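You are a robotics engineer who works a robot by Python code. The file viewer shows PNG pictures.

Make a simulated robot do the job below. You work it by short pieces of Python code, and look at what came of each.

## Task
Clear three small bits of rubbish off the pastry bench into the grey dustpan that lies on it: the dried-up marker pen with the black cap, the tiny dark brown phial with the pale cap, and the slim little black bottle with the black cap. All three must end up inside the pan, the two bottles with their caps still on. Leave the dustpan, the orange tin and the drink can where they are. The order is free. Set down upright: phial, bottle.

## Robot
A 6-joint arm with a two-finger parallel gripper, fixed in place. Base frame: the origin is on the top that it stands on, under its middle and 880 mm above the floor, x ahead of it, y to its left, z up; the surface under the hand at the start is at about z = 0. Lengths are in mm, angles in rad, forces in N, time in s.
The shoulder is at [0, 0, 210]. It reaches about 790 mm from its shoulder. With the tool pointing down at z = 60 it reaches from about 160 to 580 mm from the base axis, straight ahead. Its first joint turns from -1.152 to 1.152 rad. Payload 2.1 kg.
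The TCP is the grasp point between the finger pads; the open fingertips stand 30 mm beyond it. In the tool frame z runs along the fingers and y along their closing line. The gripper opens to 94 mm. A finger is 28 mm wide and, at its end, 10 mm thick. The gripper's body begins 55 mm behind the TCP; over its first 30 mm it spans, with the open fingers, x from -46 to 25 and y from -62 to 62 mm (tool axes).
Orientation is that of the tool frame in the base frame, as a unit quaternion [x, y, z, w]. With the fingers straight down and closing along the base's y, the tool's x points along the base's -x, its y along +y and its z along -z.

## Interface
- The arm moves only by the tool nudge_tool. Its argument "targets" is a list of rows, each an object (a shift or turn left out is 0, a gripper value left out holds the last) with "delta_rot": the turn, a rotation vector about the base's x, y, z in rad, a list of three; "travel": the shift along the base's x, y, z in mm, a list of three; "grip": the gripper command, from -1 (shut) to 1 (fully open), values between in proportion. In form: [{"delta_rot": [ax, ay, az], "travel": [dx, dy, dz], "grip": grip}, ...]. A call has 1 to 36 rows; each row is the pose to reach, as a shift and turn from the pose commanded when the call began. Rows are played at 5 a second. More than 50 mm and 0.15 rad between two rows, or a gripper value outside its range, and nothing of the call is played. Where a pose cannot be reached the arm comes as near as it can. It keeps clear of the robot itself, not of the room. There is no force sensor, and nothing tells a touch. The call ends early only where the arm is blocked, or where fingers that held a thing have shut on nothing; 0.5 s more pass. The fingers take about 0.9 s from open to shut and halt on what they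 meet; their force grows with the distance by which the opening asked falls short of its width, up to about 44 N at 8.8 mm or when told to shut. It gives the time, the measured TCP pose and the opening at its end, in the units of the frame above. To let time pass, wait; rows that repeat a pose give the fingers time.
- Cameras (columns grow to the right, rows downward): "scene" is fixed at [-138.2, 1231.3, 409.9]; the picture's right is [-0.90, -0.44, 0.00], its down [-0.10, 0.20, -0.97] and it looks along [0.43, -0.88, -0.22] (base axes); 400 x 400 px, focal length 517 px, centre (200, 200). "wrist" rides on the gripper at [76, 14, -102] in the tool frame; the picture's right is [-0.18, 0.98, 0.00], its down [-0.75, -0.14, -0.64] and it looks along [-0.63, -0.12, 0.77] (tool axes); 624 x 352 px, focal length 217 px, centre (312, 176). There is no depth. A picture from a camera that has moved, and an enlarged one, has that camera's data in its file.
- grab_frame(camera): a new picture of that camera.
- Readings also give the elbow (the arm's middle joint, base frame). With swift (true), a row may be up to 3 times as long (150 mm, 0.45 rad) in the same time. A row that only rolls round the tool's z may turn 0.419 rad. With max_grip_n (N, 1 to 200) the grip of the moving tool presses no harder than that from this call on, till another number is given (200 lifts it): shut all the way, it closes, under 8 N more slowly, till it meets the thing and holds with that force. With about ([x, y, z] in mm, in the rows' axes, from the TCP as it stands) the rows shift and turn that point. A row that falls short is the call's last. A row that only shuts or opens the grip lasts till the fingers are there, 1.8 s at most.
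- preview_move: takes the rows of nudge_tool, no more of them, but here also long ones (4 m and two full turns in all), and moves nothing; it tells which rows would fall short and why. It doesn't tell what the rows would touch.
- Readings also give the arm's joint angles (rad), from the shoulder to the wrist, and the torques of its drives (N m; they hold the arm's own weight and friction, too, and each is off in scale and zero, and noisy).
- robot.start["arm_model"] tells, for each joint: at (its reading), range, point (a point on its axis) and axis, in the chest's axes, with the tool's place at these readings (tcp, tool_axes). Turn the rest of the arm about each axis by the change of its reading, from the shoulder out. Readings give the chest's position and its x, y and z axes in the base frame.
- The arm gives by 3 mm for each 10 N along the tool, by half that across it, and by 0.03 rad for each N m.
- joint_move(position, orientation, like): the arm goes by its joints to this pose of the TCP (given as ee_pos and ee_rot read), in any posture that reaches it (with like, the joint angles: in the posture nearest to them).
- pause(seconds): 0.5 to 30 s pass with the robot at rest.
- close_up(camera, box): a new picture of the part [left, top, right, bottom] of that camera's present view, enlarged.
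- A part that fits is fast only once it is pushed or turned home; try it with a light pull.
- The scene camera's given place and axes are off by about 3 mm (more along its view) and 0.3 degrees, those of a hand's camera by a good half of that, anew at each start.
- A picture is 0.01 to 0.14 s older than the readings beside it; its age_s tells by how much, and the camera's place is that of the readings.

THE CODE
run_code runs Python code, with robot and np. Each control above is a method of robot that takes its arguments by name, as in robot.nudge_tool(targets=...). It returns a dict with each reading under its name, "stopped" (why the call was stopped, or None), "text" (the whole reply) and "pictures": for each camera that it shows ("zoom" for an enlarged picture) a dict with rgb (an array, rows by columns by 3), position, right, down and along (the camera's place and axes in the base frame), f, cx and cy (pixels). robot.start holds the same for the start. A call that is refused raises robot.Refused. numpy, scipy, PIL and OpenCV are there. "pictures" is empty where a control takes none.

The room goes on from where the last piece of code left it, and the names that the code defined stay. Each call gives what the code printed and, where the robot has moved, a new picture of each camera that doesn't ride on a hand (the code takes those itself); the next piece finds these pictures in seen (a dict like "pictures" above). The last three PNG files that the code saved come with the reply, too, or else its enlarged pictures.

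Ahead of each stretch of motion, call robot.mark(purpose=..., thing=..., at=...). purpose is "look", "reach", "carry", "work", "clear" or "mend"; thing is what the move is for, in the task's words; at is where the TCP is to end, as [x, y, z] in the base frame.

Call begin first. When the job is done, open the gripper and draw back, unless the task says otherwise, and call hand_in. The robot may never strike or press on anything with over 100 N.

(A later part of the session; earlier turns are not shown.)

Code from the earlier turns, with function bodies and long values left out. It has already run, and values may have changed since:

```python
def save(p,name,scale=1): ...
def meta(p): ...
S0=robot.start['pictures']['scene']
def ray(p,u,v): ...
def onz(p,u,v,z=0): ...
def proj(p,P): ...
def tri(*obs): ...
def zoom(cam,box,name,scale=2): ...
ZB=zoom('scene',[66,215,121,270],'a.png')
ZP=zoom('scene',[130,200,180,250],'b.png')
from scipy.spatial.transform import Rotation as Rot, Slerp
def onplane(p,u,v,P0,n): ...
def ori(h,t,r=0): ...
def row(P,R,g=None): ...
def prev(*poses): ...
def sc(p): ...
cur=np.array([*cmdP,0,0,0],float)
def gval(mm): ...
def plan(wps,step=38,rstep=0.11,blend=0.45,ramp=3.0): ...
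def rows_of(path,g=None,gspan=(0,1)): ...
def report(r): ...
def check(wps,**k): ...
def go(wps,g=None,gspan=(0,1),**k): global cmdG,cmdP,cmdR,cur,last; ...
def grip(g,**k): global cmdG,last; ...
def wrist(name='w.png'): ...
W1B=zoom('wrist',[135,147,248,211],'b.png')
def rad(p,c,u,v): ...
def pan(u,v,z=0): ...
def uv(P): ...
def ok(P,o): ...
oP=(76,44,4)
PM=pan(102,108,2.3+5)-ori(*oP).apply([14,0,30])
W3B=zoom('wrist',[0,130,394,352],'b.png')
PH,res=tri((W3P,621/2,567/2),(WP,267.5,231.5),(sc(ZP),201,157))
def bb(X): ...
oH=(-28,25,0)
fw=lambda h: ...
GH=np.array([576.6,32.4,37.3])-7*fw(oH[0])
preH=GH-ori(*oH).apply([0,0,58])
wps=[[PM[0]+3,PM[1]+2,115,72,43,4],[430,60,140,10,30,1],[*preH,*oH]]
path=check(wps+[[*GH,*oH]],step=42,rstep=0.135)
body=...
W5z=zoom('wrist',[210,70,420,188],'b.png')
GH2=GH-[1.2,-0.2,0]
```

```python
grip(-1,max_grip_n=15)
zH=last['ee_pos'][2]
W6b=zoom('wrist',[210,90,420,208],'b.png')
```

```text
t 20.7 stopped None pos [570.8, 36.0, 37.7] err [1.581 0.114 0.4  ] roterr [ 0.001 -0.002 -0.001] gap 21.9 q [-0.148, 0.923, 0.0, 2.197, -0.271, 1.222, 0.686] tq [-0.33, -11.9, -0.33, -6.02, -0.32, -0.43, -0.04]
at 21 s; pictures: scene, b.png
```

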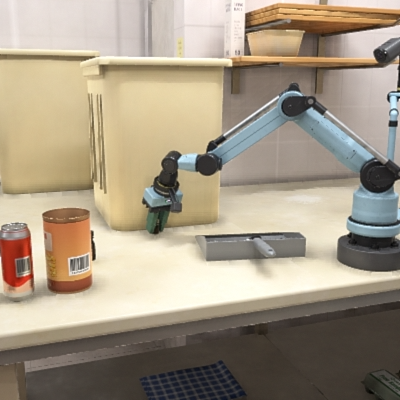

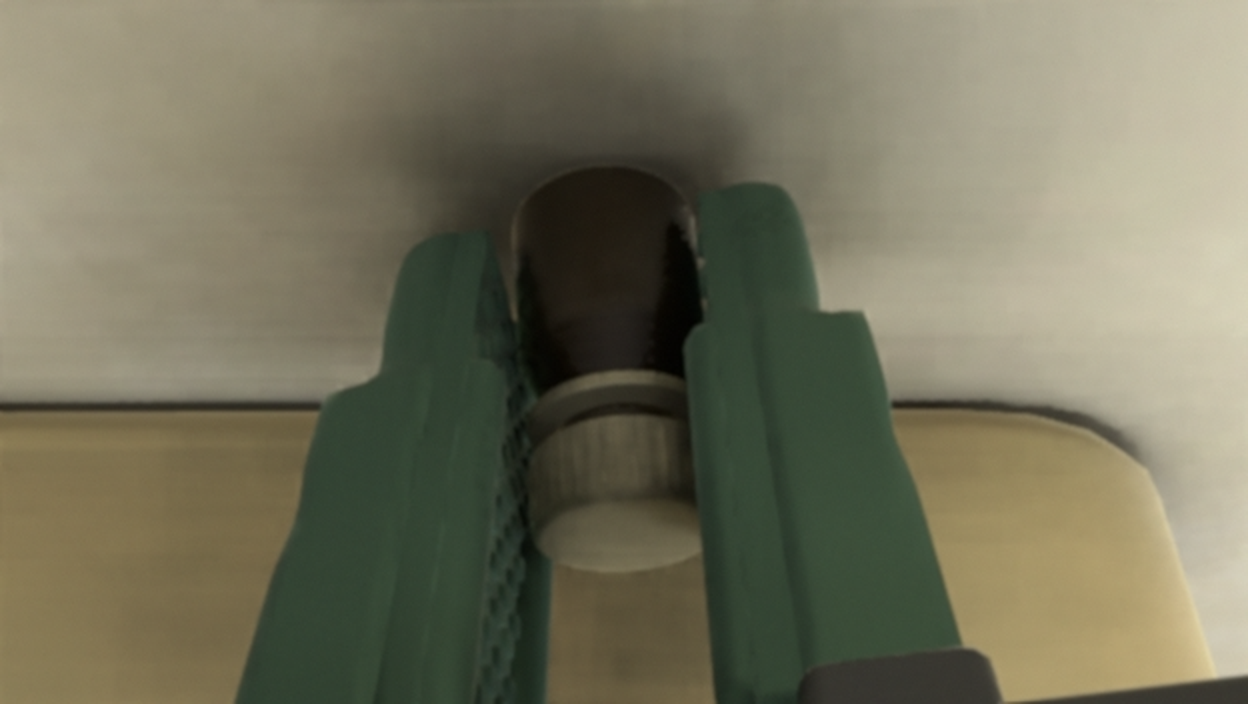

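```python
oHP=(-22,25,0)
PHp=pan(194,132,37.3+4.9)-6.7*fw(oHP[0])-[0.9,0,0]; print(PHp)
robot.mark(purpose='carry',thing='phial',at=[float(x) for x in PHp])
go([[GH2[0]-10,GH2[1]+6,105,*oH],[PHp[0],PHp[1],112,*oHP],[PHp[0],PHp[1],PHp[2]+12,*oHP]],step=36)
W7=wrist('a.png'); W7z=zoom('wrist',[210,90,420,208],'b.png')
Z7=zoom('scene',[185,185,265,265],'c.png')
```

```text
[376.833  42.59   42.2  ]
t 23.3 stopped None pos [378.0, 42.9, 53.0] err [ 1.167  0.31  -1.2  ] roterr [0.003 0.001 0.001] gap 21.9 q [-0.241, 0.335, 0.0, 2.604, -0.265, 1.222, 0.672] tq [-0.49, -6.93, -0.47, -4.9, -0.3, -0.33, -0.03]
at 23 s; pictures: scene, a.png, b.png, c.png
```

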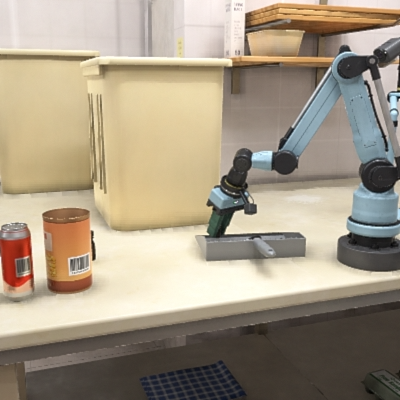

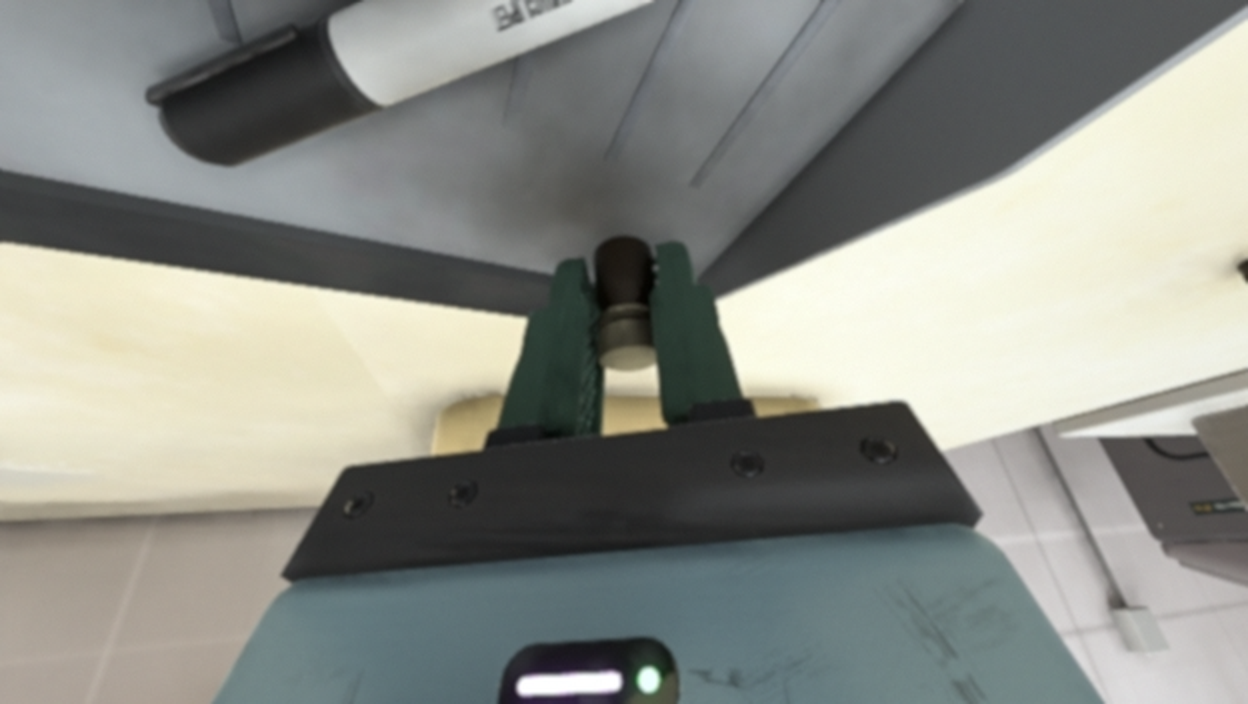

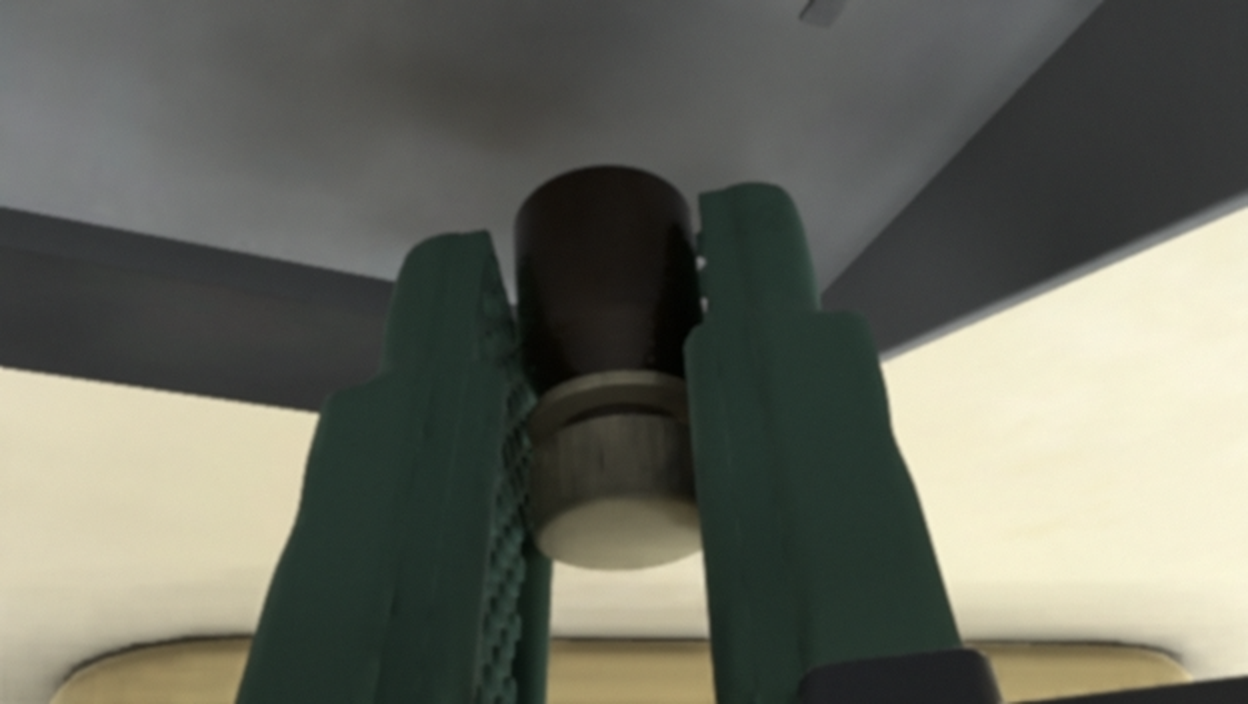

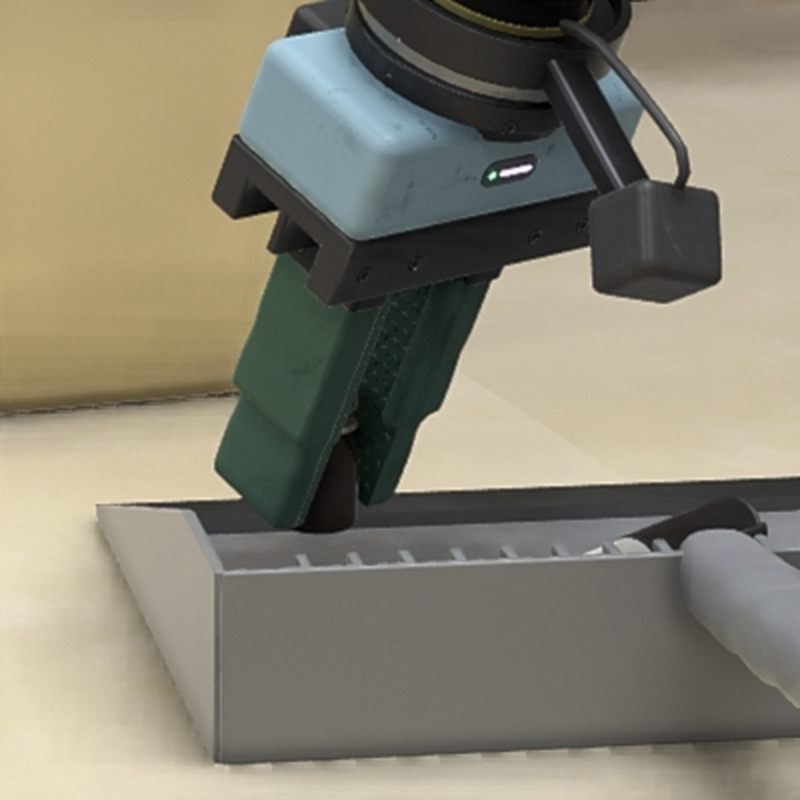

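```python
print(uv(onz(W7z,815/2,23/2,5.3)),uv(onz(W7,607/2,159/2,5.3)))
PHp[2]=42.6
go([[*PHp,*oHP]],step=9)
W8=zoom('wrist',[210,90,420,208],'b.png')
```

```text
[212.904 107.634   5.3  ] [181.593 107.435   5.3  ]
t 24.4 stopped None pos [378.3, 43.0, 42.9] err [1.467 0.41  0.3  ] roterr [0.003 0.001 0.001] gap 21.9 q [-0.239, 0.382, 0.0, 2.656, -0.264, 1.222, 0.672] tq [-0.35, -6.49, -0.42, -4.19, -0.33, -0.45, -0.03]
at 24 s; pictures: scene, b.png
```

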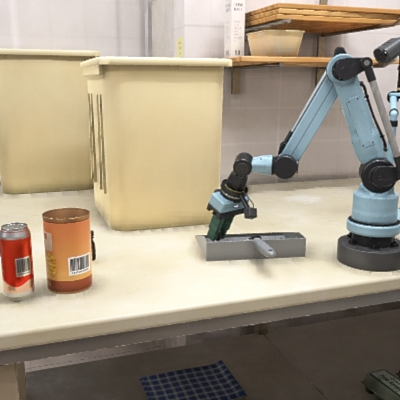

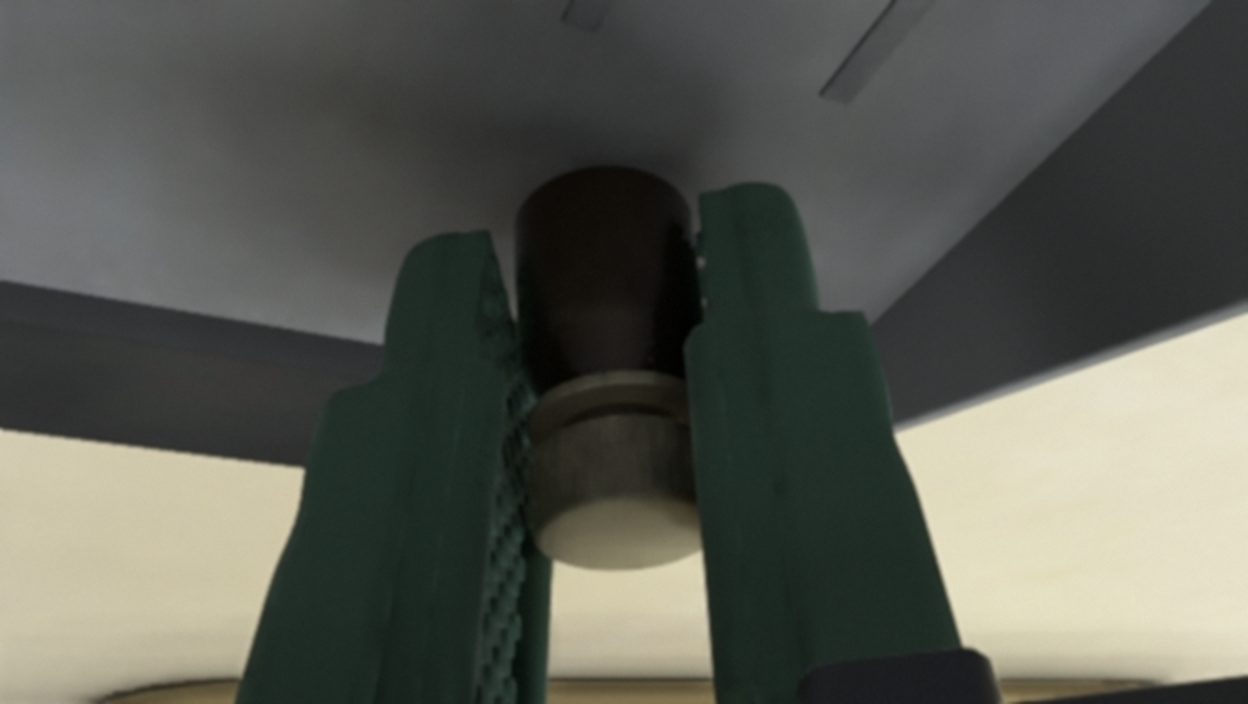

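```python
robot.mark(purpose='clear',thing='phial',at=[float(PHp[0]),float(PHp[1]),115.])
grip(gval(42))
W8b=zoom('wrist',[210,90,420,208],'b.png')
print(tri((W1B,675/2,601/2),(sc(ZB),352/2,235/2),(W3B,753/2,248/2)))
ZB2=zoom('scene',[66,215,121,270],'a.png')
```

```text
t 25.4 stopped None pos [378.3, 43.0, 42.9] err [1.467 0.41  0.3  ] roterr [0.003 0.001 0.001] gap 42.0 q [-0.239, 0.382, 0.0, 2.656, -0.264, 1.222, 0.672] tq [-0.26, -6.88, -0.37, -4.29, -0.3, -0.4, -0.04]
(array([601.922, 288.88 ,  70.756]), [np.float64(0.7733331106151224), np.float64(0.9788557175464314), np.float64(0.9859624021894527)])
at 25 s; pictures: scene, b.png, a.png
```

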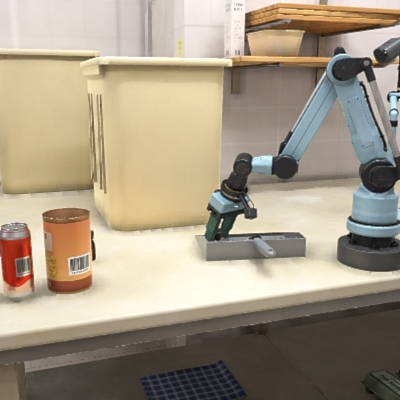

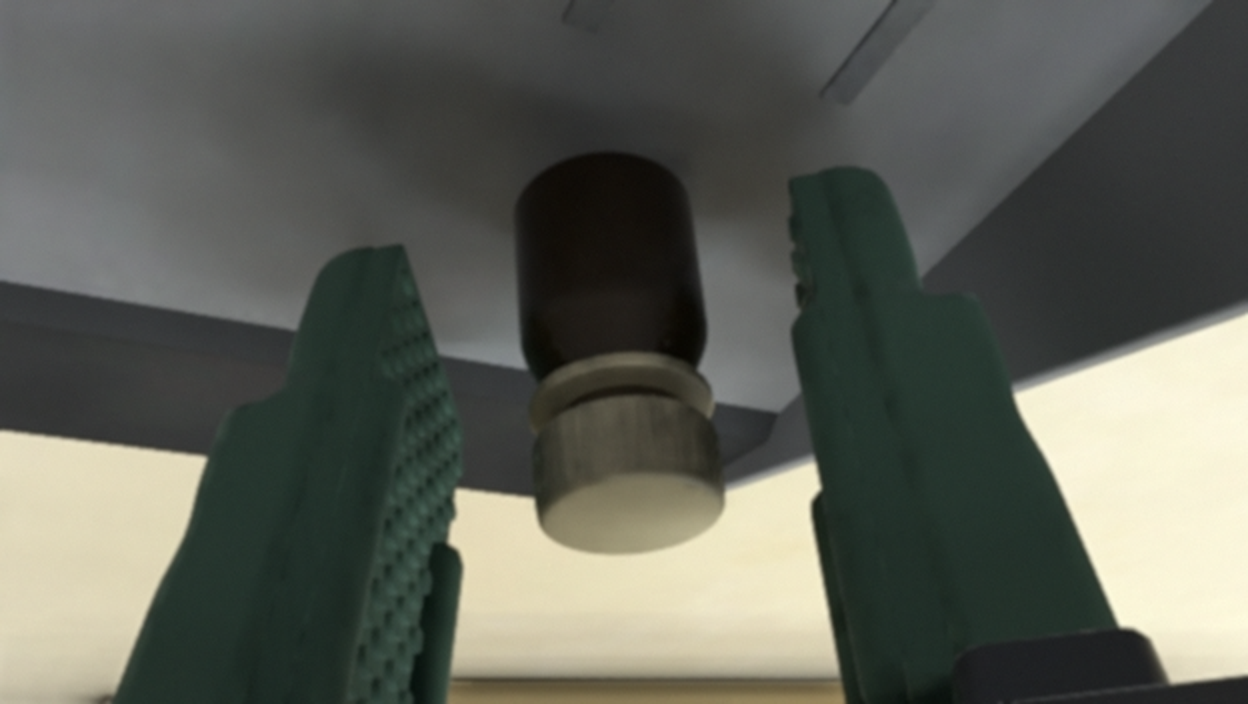

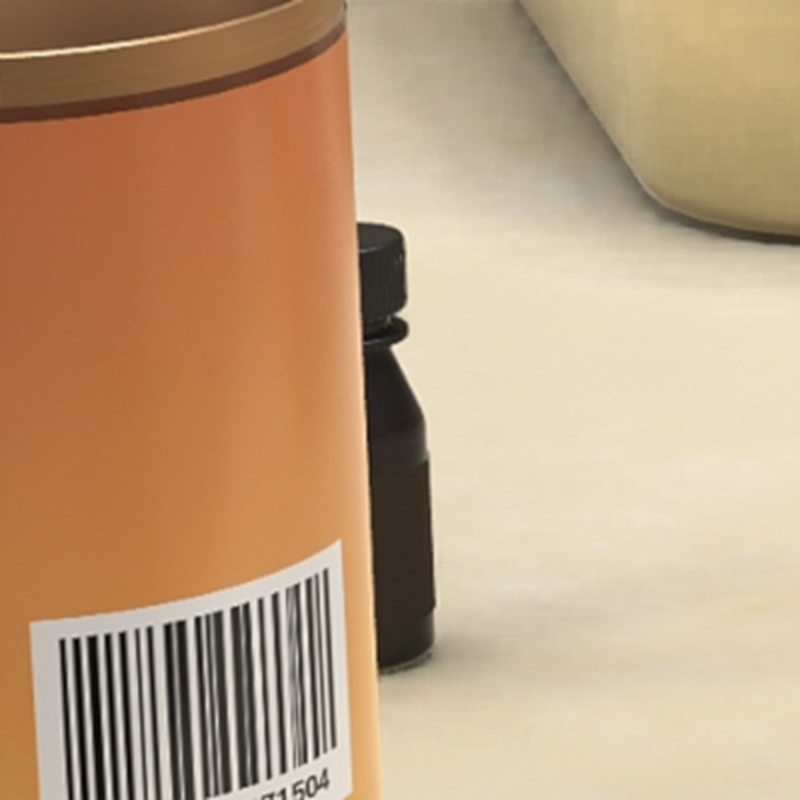

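```python
oB=(20,27,0)
BT=np.array([600.5,290.3,71.5])
GB=np.array([BT[0],BT[1],46])-9*fw(oB[0]); print(GB)
preB=GB-ori(*oB).apply([0,0,70])-[1.2,0,0]
wps=[[PHp[0]-6,PHp[1]+3,135,*oHP],[520,240,150,14,27,0],[*preB,*oB]]
path=check(wps+[[*GB,*oB]],step=42); print(path[:6])
robot.mark(purpose='reach',thing='black bottle',at=[float(x) for x in GB])
go(wps,g=gval(48),gspan=(0.4,0.7),step=42)
W9=wrist('a.png'); W9z=zoom('wrist',[210,70,420,188],'b.png')
Z9=zoom('scene',[185,185,315,315],'c.png')
print(proj(W9z,BT)*2,proj(W9z,[*BT[:2],0])*2)
```

```text
[592.043 287.222  46.   ]
14 every row is in reach
[[376.392  42.811  49.391 -22.     25.      0.   ]
 [375.069  43.472  69.764 -22.     25.      0.   ]
 [374.008  46.029 103.52  -21.729  25.015   0.   ]
 [391.426  71.426 128.446 -17.164  25.269   0.   ]
 [415.162 103.19  137.959 -11.325  25.593   0.   ]
 [439.82  135.501 141.937  -5.351  25.925   0.   ]]
t 28.4 stopped None pos [562.8, 275.4, 109.9] err [ 1.82  -0.953  1.53 ] roterr [-0.004 -0.001 -0.003] gap 49.1 q [-0.475, 0.93, 0.0, 1.876, -0.07, 1.107, 0.143] tq [-0.64, -12.8, -0.42, -6.79, -0.17, -0.61, 0.03]
[638.129 445.044] [599.204  66.994]
at 28 s; pictures: scene, a.png, b.png, c.png
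```

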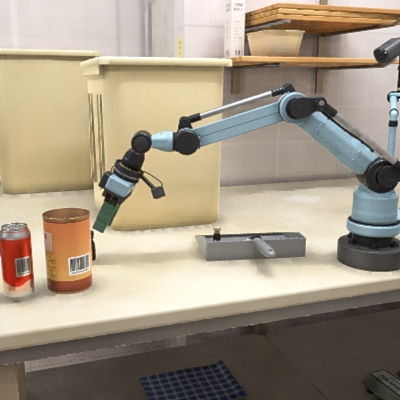

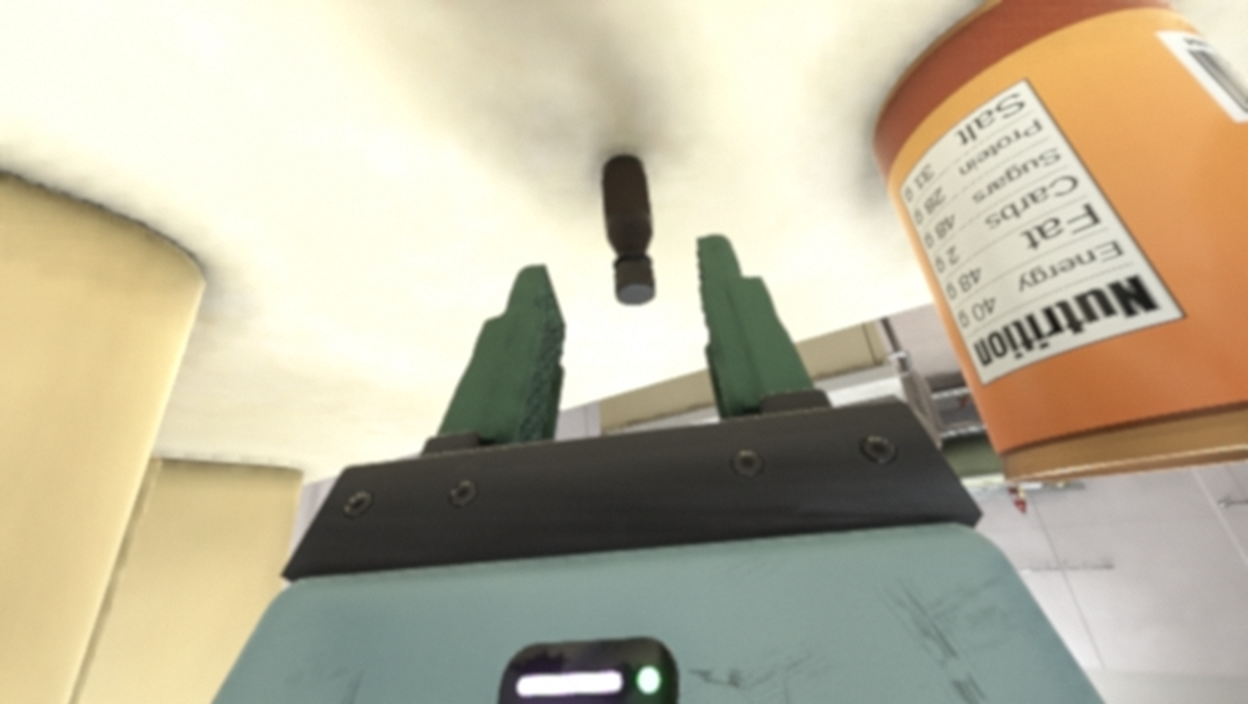

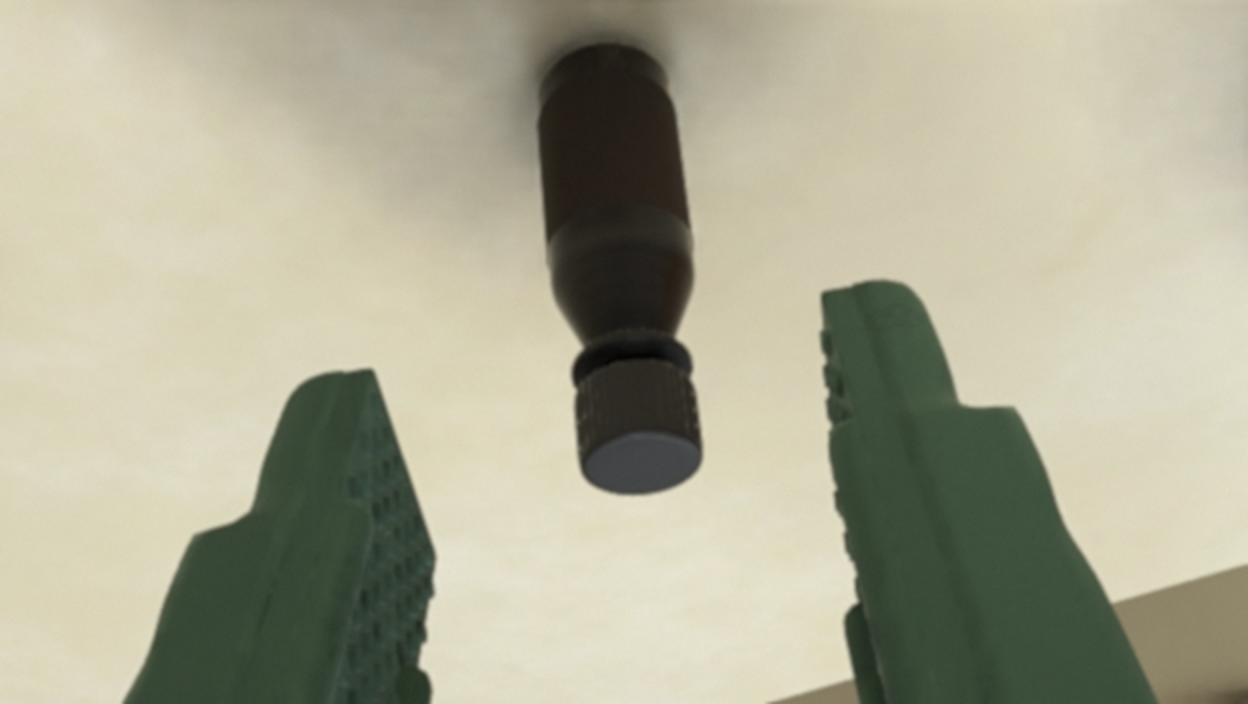

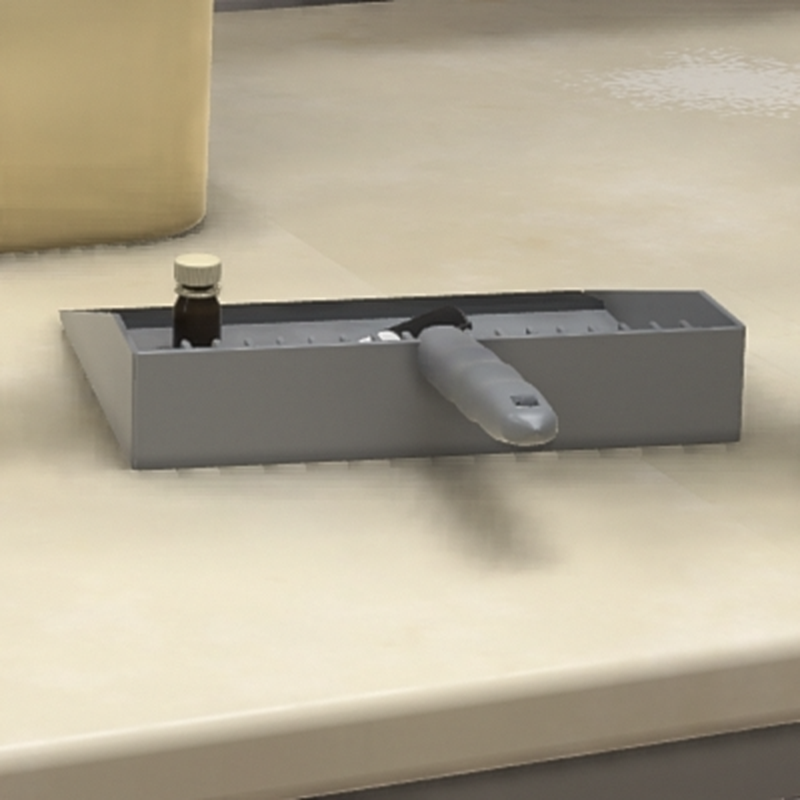

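```python
X,res=tri((W9z,(641-6)/2,(463-4)/2),(W1B,675/2,601/2),(sc(ZB),352/2,235/2)); print(X,res)
Xb=onz(W9z,(603-6)/2,(42-4)/2,0.5); print(Xb,Xb+11*fw(15))
BT=np.array([*((X[:2]+(Xb+11*fw(15))[:2])/2),72]); print(BT)
GB=np.array([BT[0],BT[1],45])-9*fw(oB[0])-[1.6,-0.7,0]
go([[*GB,*oB]],g=gval(39),gspan=(0.2,0.8),step=25)
W10=zoom('wrist',[190,90,440,231],'b.png')
Z10=zoom('scene',[66,195,141,270],'c.png')
```

```text
[601.33  289.835  71.979] [np.float64(1.1096348397763052), np.float64(0.864142761454331), np.float64(0.7892309519706894)]
[594.492 288.841   0.5  ] [605.117 291.688   0.5  ]
[603.224 290.762  72.   ]
t 30.1 stopped None pos [592.6, 288.7, 46.8] err [-0.566  0.316  1.8  ] roterr [ 0.001  0.004 -0.001] gap 40.1 q [-0.469, 1.211, 0.0, 1.885, -0.061, 1.107, 0.14] tq [0.12, -14.07, -0.43, -6.57, -0.07, -0.57, -0.07]
at 30 s; pictures: scene, b.png, c.png
```

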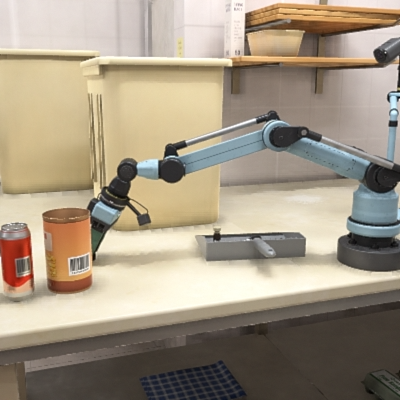

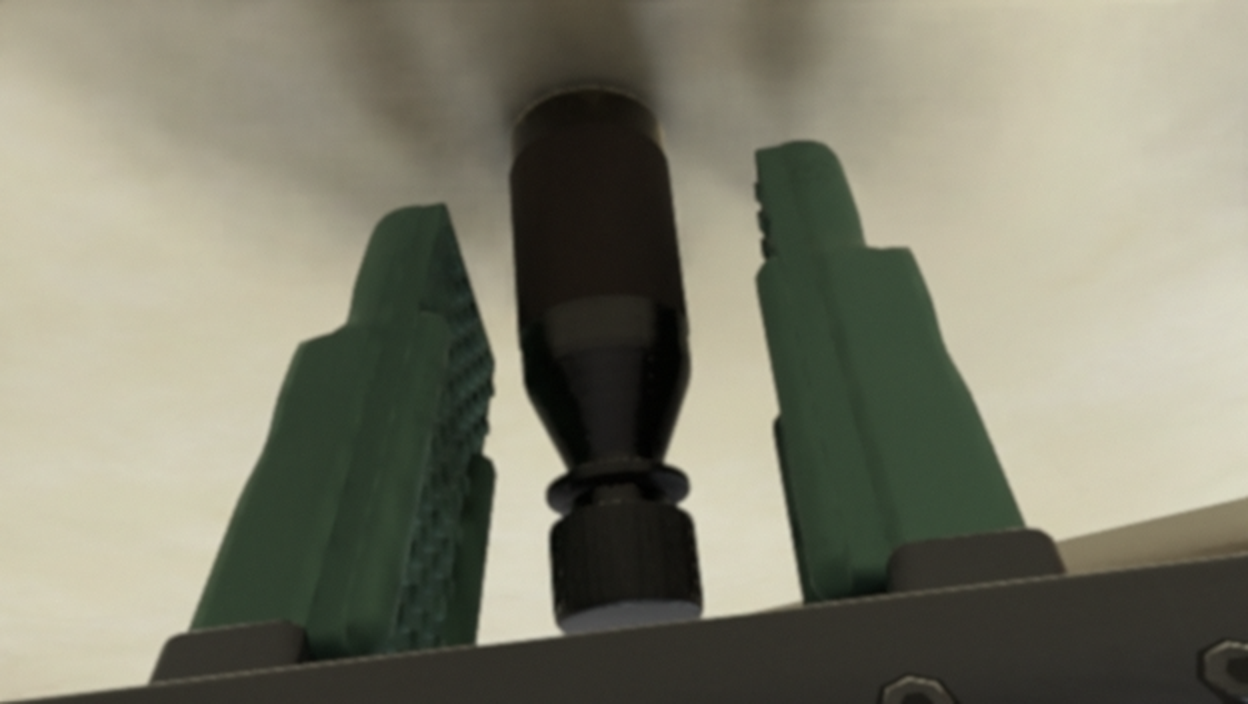

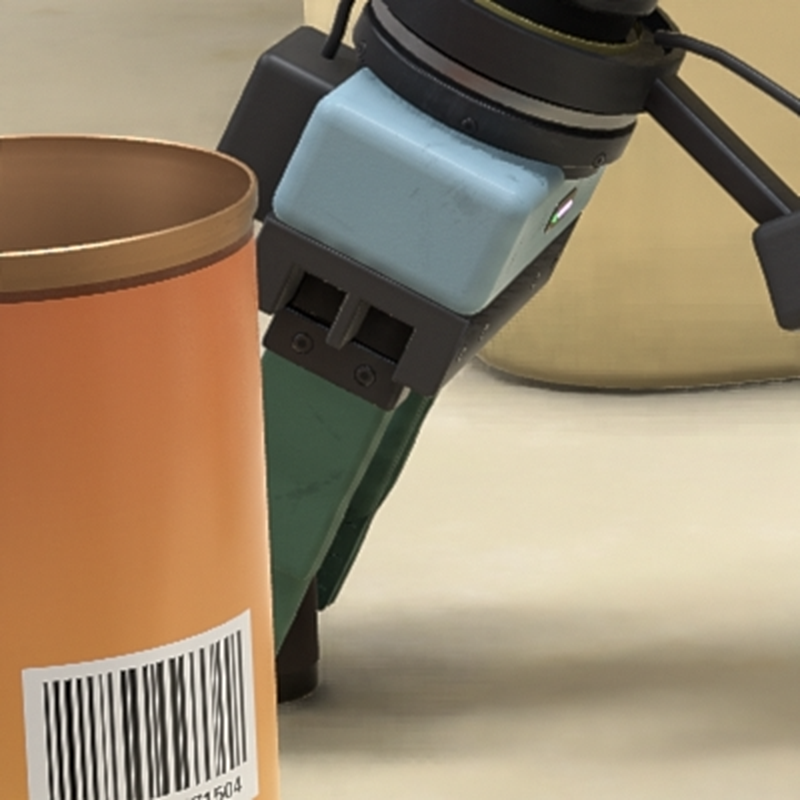

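```python
grip(-1,max_grip_n=15)
zB=last['ee_pos'][2]; RB=Rot.from_quat(last['ee_rot'])
W10b=zoom('wrist',[190,90,440,231],'b.png')
print('marker edge in pan',[uv(onz(W7,u/2,v/2,13)) for u,v in [(232,163),(382,106),(650,2)]])
oBP=(0,27,0)
PB=pan(138,133,zB+3.0)-9*fw(oBP[0])-[1.2,0.3,0]; print(PB)
for q in ([14,-31,30],[-14,-31,30],[14,31,30],[-14,31,30],[-14,39,5],[14,39,5]): print(uv(PB+ori(*oBP).apply(q)))
wps=[[GB[0]-22,GB[1]-10,135,*oB],[PB[0],PB[1]+8,150,*oBP],[PB[0],PB[1],PB[2]+14,*oBP]]
path=check(wps+[[*PB,*oBP]],step=38)
print(np.array([uv(p[:3]+9*fw(p[3])-[0,0,zB]) for p in path]).round(0))
```

```text
t 32.1 stopped None pos [592.4, 288.2, 47.0] err [-0.766 -0.184  2.   ] roterr [ 0.001  0.004 -0.001] gap 21.2 q [-0.469, 1.208, 0.0, 1.887, -0.061, 1.107, 0.138] tq [-0.23, -13.77, -0.35, -6.74, -0.12, -0.52, -0.02]
marker edge in pan [array([ 87.287, 137.234,  13.   ]), array([122.949, 106.437,  13.   ]), array([172.359,  63.279,  13.   ])]
[327.842   7.69   50.   ]
[113.015 153.914  16.914]
[133.714 167.842  29.626]
[147.626 102.474  16.914]
[168.325 116.401  29.626]
[163.374 103.428  51.901]
[142.675  89.501  39.189]
17 every row is in reach
[[513.  45.   4.]
 [509.  44.  22.]
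 [501.  43.  51.]
 [474.  47.  74.]
 [440.  54.  85.]
 [404.  62.  90.]
 [369.  71.  93.]
 [333.  79.  95.]
 [298.  88.  96.]
 [262.  97.  98.]
 [226. 105.  98.]
 [191. 114.  95.]
 [156. 123.  86.]
 [139. 129.  58.]
 [137. 132.  27.]
 [137. 133.   9.]
 [137. 133.   3.]]
at 32 s; pictures: scene, b.png
```

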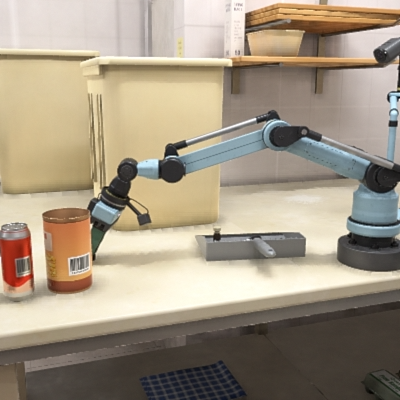

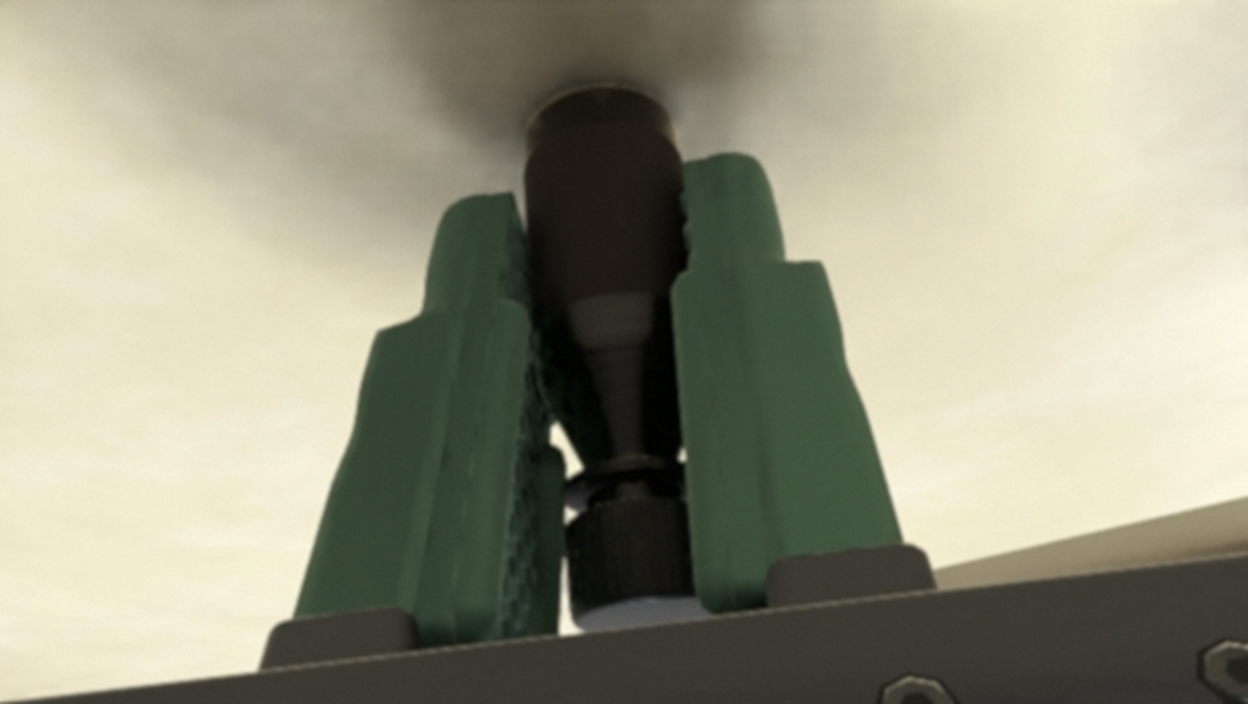

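```python
PB=pan(141,133,zB+3.0)-9*fw(oBP[0])-[1.2,0.3,0]
wps=[[GB[0]-22,GB[1]-10,130,*oB],[PB[0],PB[1]+4,145,*oBP],[PB[0],PB[1],PB[2]+12,*oBP]]
robot.mark(purpose='carry',thing='black bottle',at=[float(x) for x in PB])
go(wps,step=38)
W11=wrist('a.png'); W11z=zoom('wrist',[190,90,440,231],'b.png')
Z11=zoom('scene',[195,185,275,265],'c.png')
```

```text
t 35.7 stopped None pos [329.6, 6.7, 60.2] err [-0.731 -2.664 -1.8  ] roterr [-0.001 -0.001 -0.004] gap 21.2 q [-0.033, 0.113, 0.0, 2.679, -0.021, 1.096, 0.04] tq [0.04, -4.63, -0.44, -4.39, 0.01, -0.49, -0.05]
at 36 s; pictures: scene, a.png, b.png, c.png
```

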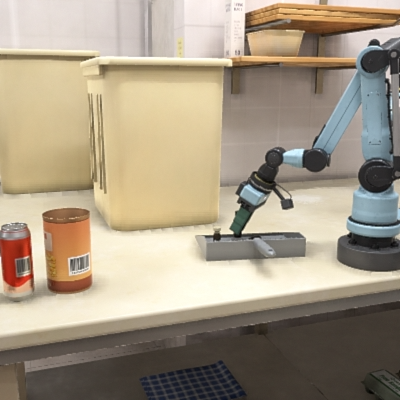

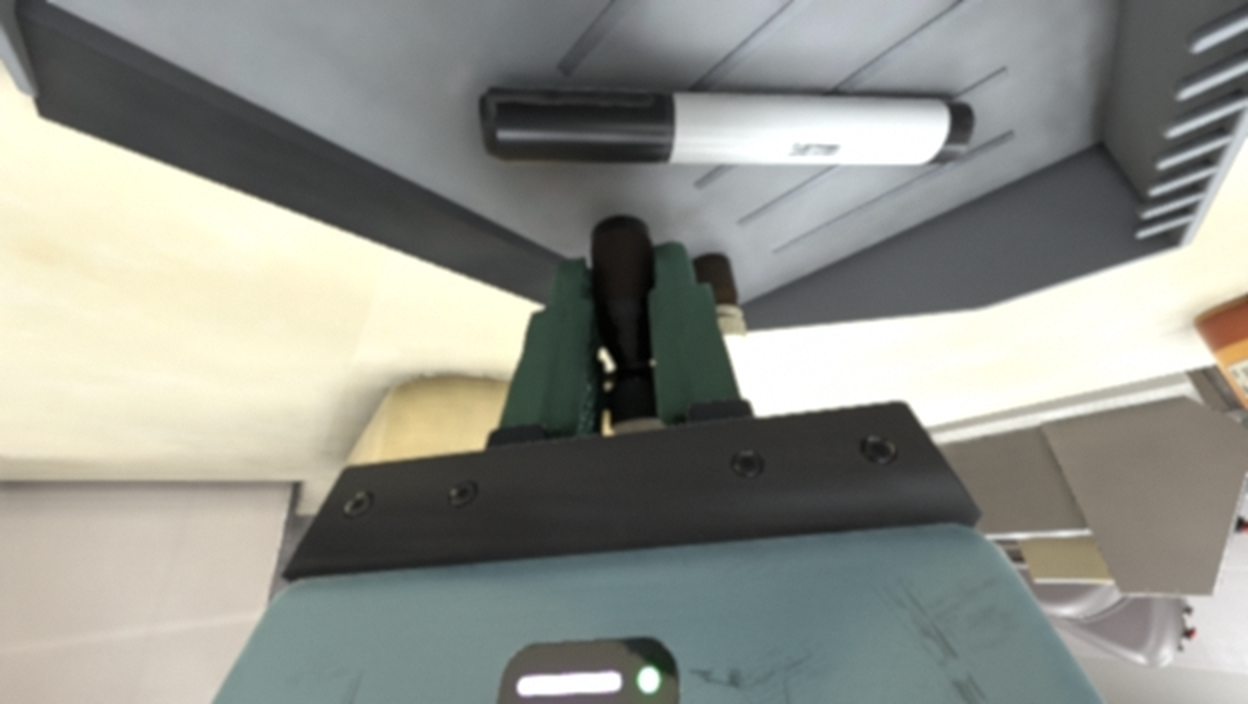

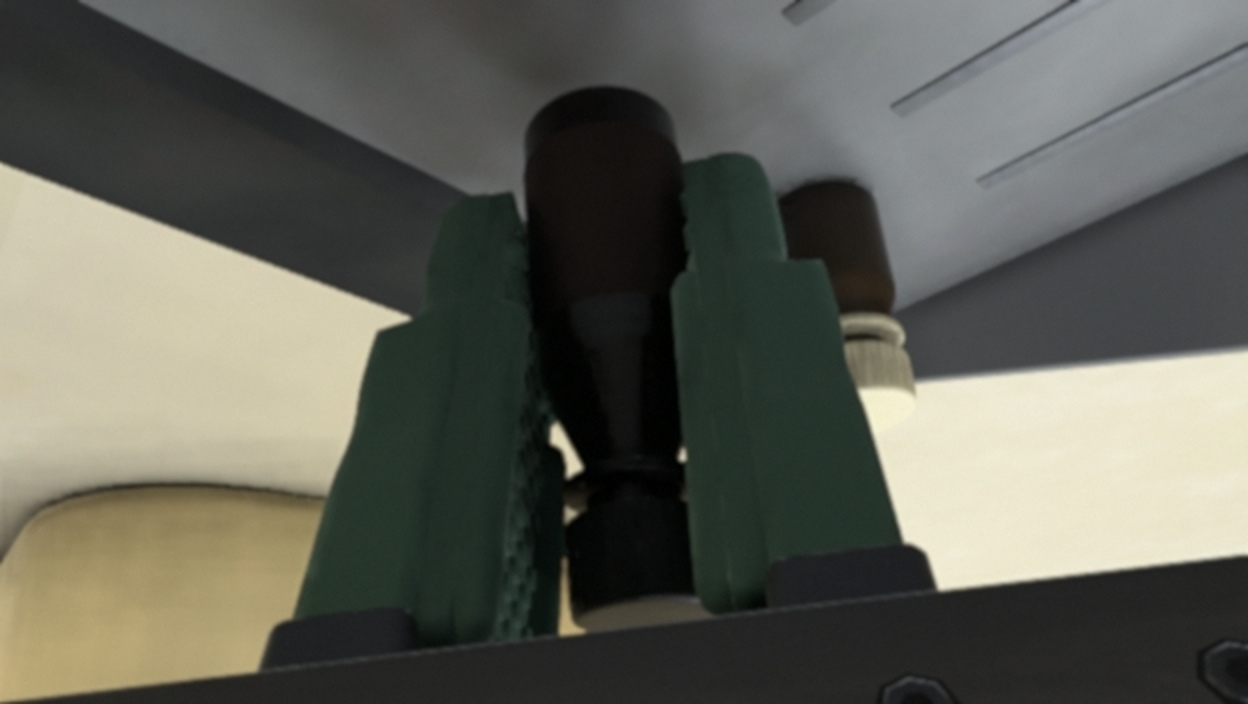

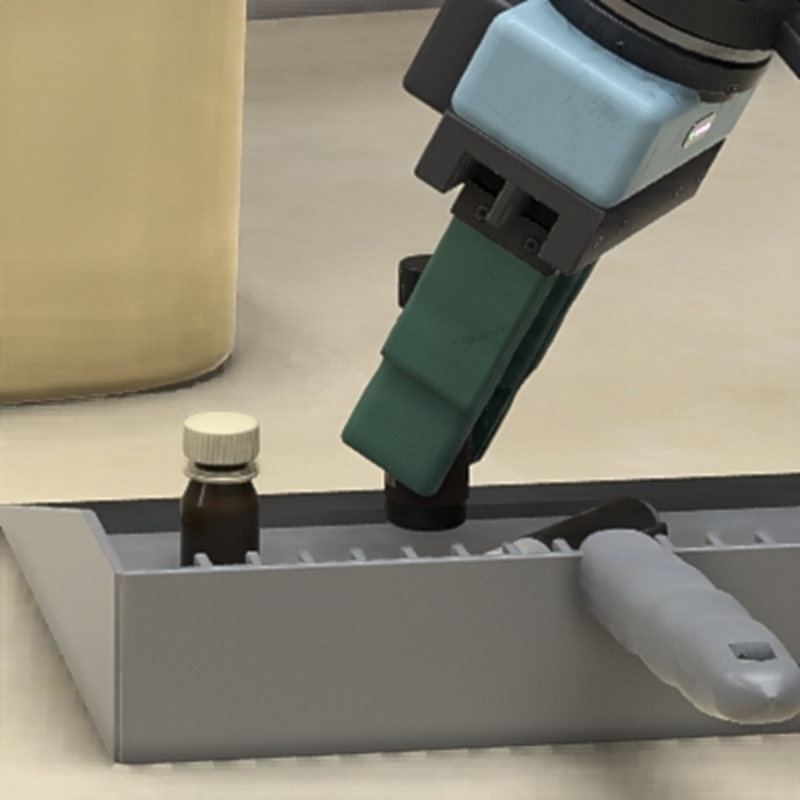

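```python
PB[2]=49.4
go([[*PB,*oBP]],step=9)
W12=zoom('wrist',[190,90,440,231],'b.png')
Z12=zoom('scene',[195,185,275,265],'c.png')
```

```text
t 37.0 stopped None pos [330.3, 8.4, 51.0] err [-0.031 -0.964  1.6  ] roterr [-0.001 -0.001 -0.002] gap 21.2 q [-0.04, 0.183, 0.0, 2.751, -0.024, 1.098, 0.047] tq [0.14, -5.23, -0.39, -4.18, -0.03, -0.51, -0.07]
at 37 s; pictures: scene, b.png, c.png
```

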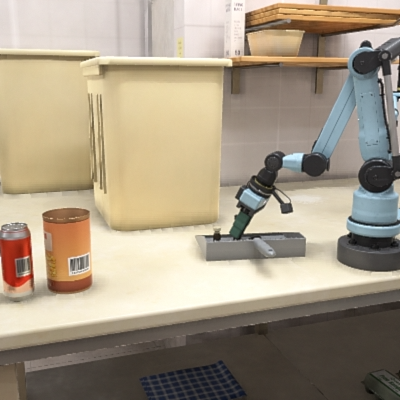

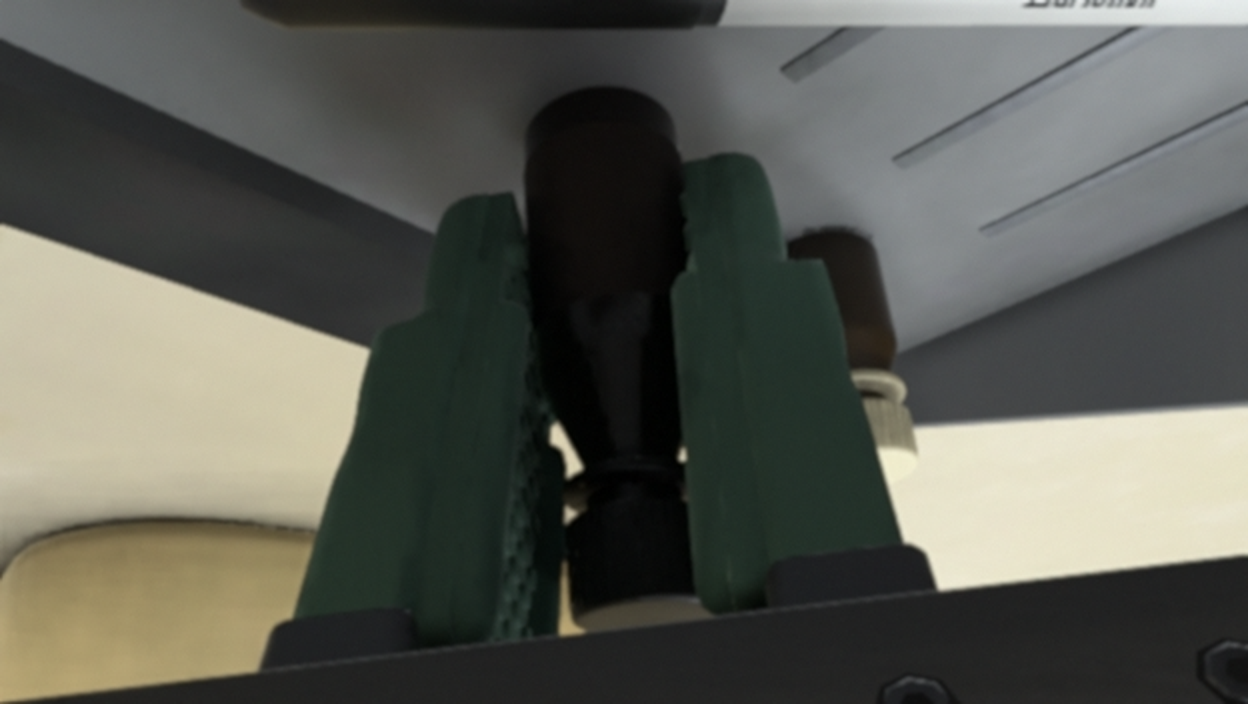

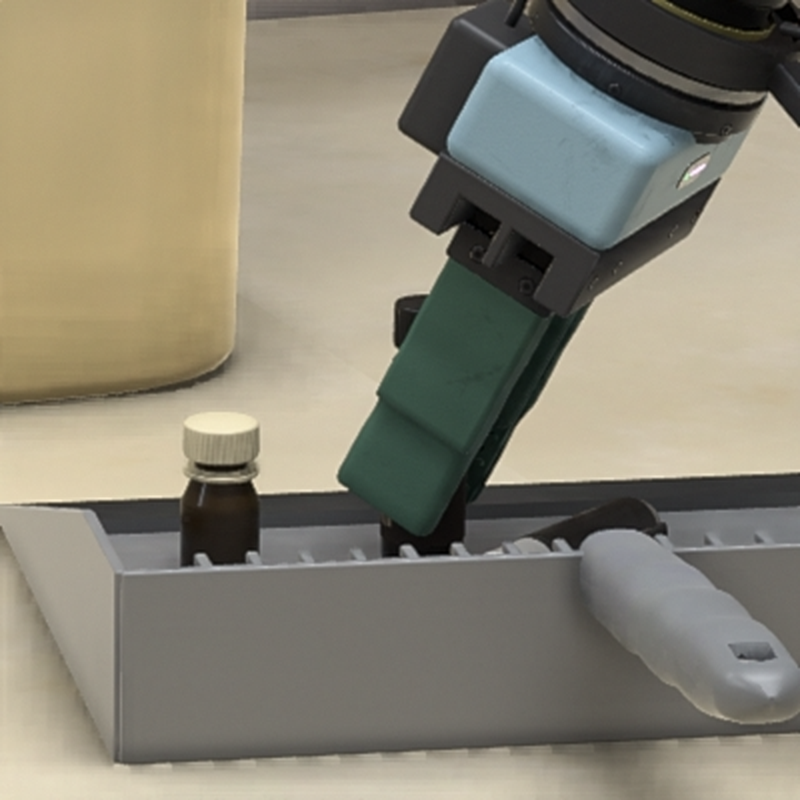

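```python
ph=np.array([378.3,43.0,0])+6.7*fw(-22); nn=np.r_[(ph-S0['position'])[:2],0]; nn/=np.linalg.norm(nn)
print('floor under phial',onplane(sc(Z12),222/2,421/2,ph,nn)[2]-onplane(sc(ZP),201,157,PH,nn)[2])
bt=np.array([329.6,6.7,0])+10*fw(0)
print('bottle base before',onplane(sc(Z11),427/2,529/2,bt-10.5*nn,nn)[2])
a=onplane(sc(Z11),342/2,438/2,[355,6.7+21,0],[0,1,0]);b=onplane(sc(Z12),338/2,478/2,[355,8.4+21,0],[0,1,0]);print(a,b,a-b)
```

```text
floor under phial 3.875705632537745
bottle base before 15.76769934972316
[355.587  27.7    40.956] [355.864  29.4    30.518] [-0.276 -1.7   10.438]
at 37 s; pictures: none, as the robot has not moved
```

```python
g=gval(42)
last=robot.nudge_tool(targets=[{'travel':[0,0,-1.1]},{'travel':[0,0,-1.5]},{'travel':[0,0,-1.5],'grip':g}])
cur[2]-=1.5; cmdP=cur[:3].copy(); cmdG=g; report(last)
W13=zoom('wrist',[190,90,440,231],'b.png')
Z13=zoom('scene',[195,185,275,265],'c.png')
```

```text
t 38.1 stopped None pos [330.3, 8.7, 49.9] err [-0.031 -0.664  2.   ] roterr [-0.001 -0.001 -0.002] gap 42.3 q [-0.04, 0.19, 0.0, 2.759, -0.024, 1.096, 0.047] tq [-0.21, -5.08, -0.44, -4.03, -0.03, -0.53, -0.04]
at 38 s; pictures: scene, b.png, c.png
```

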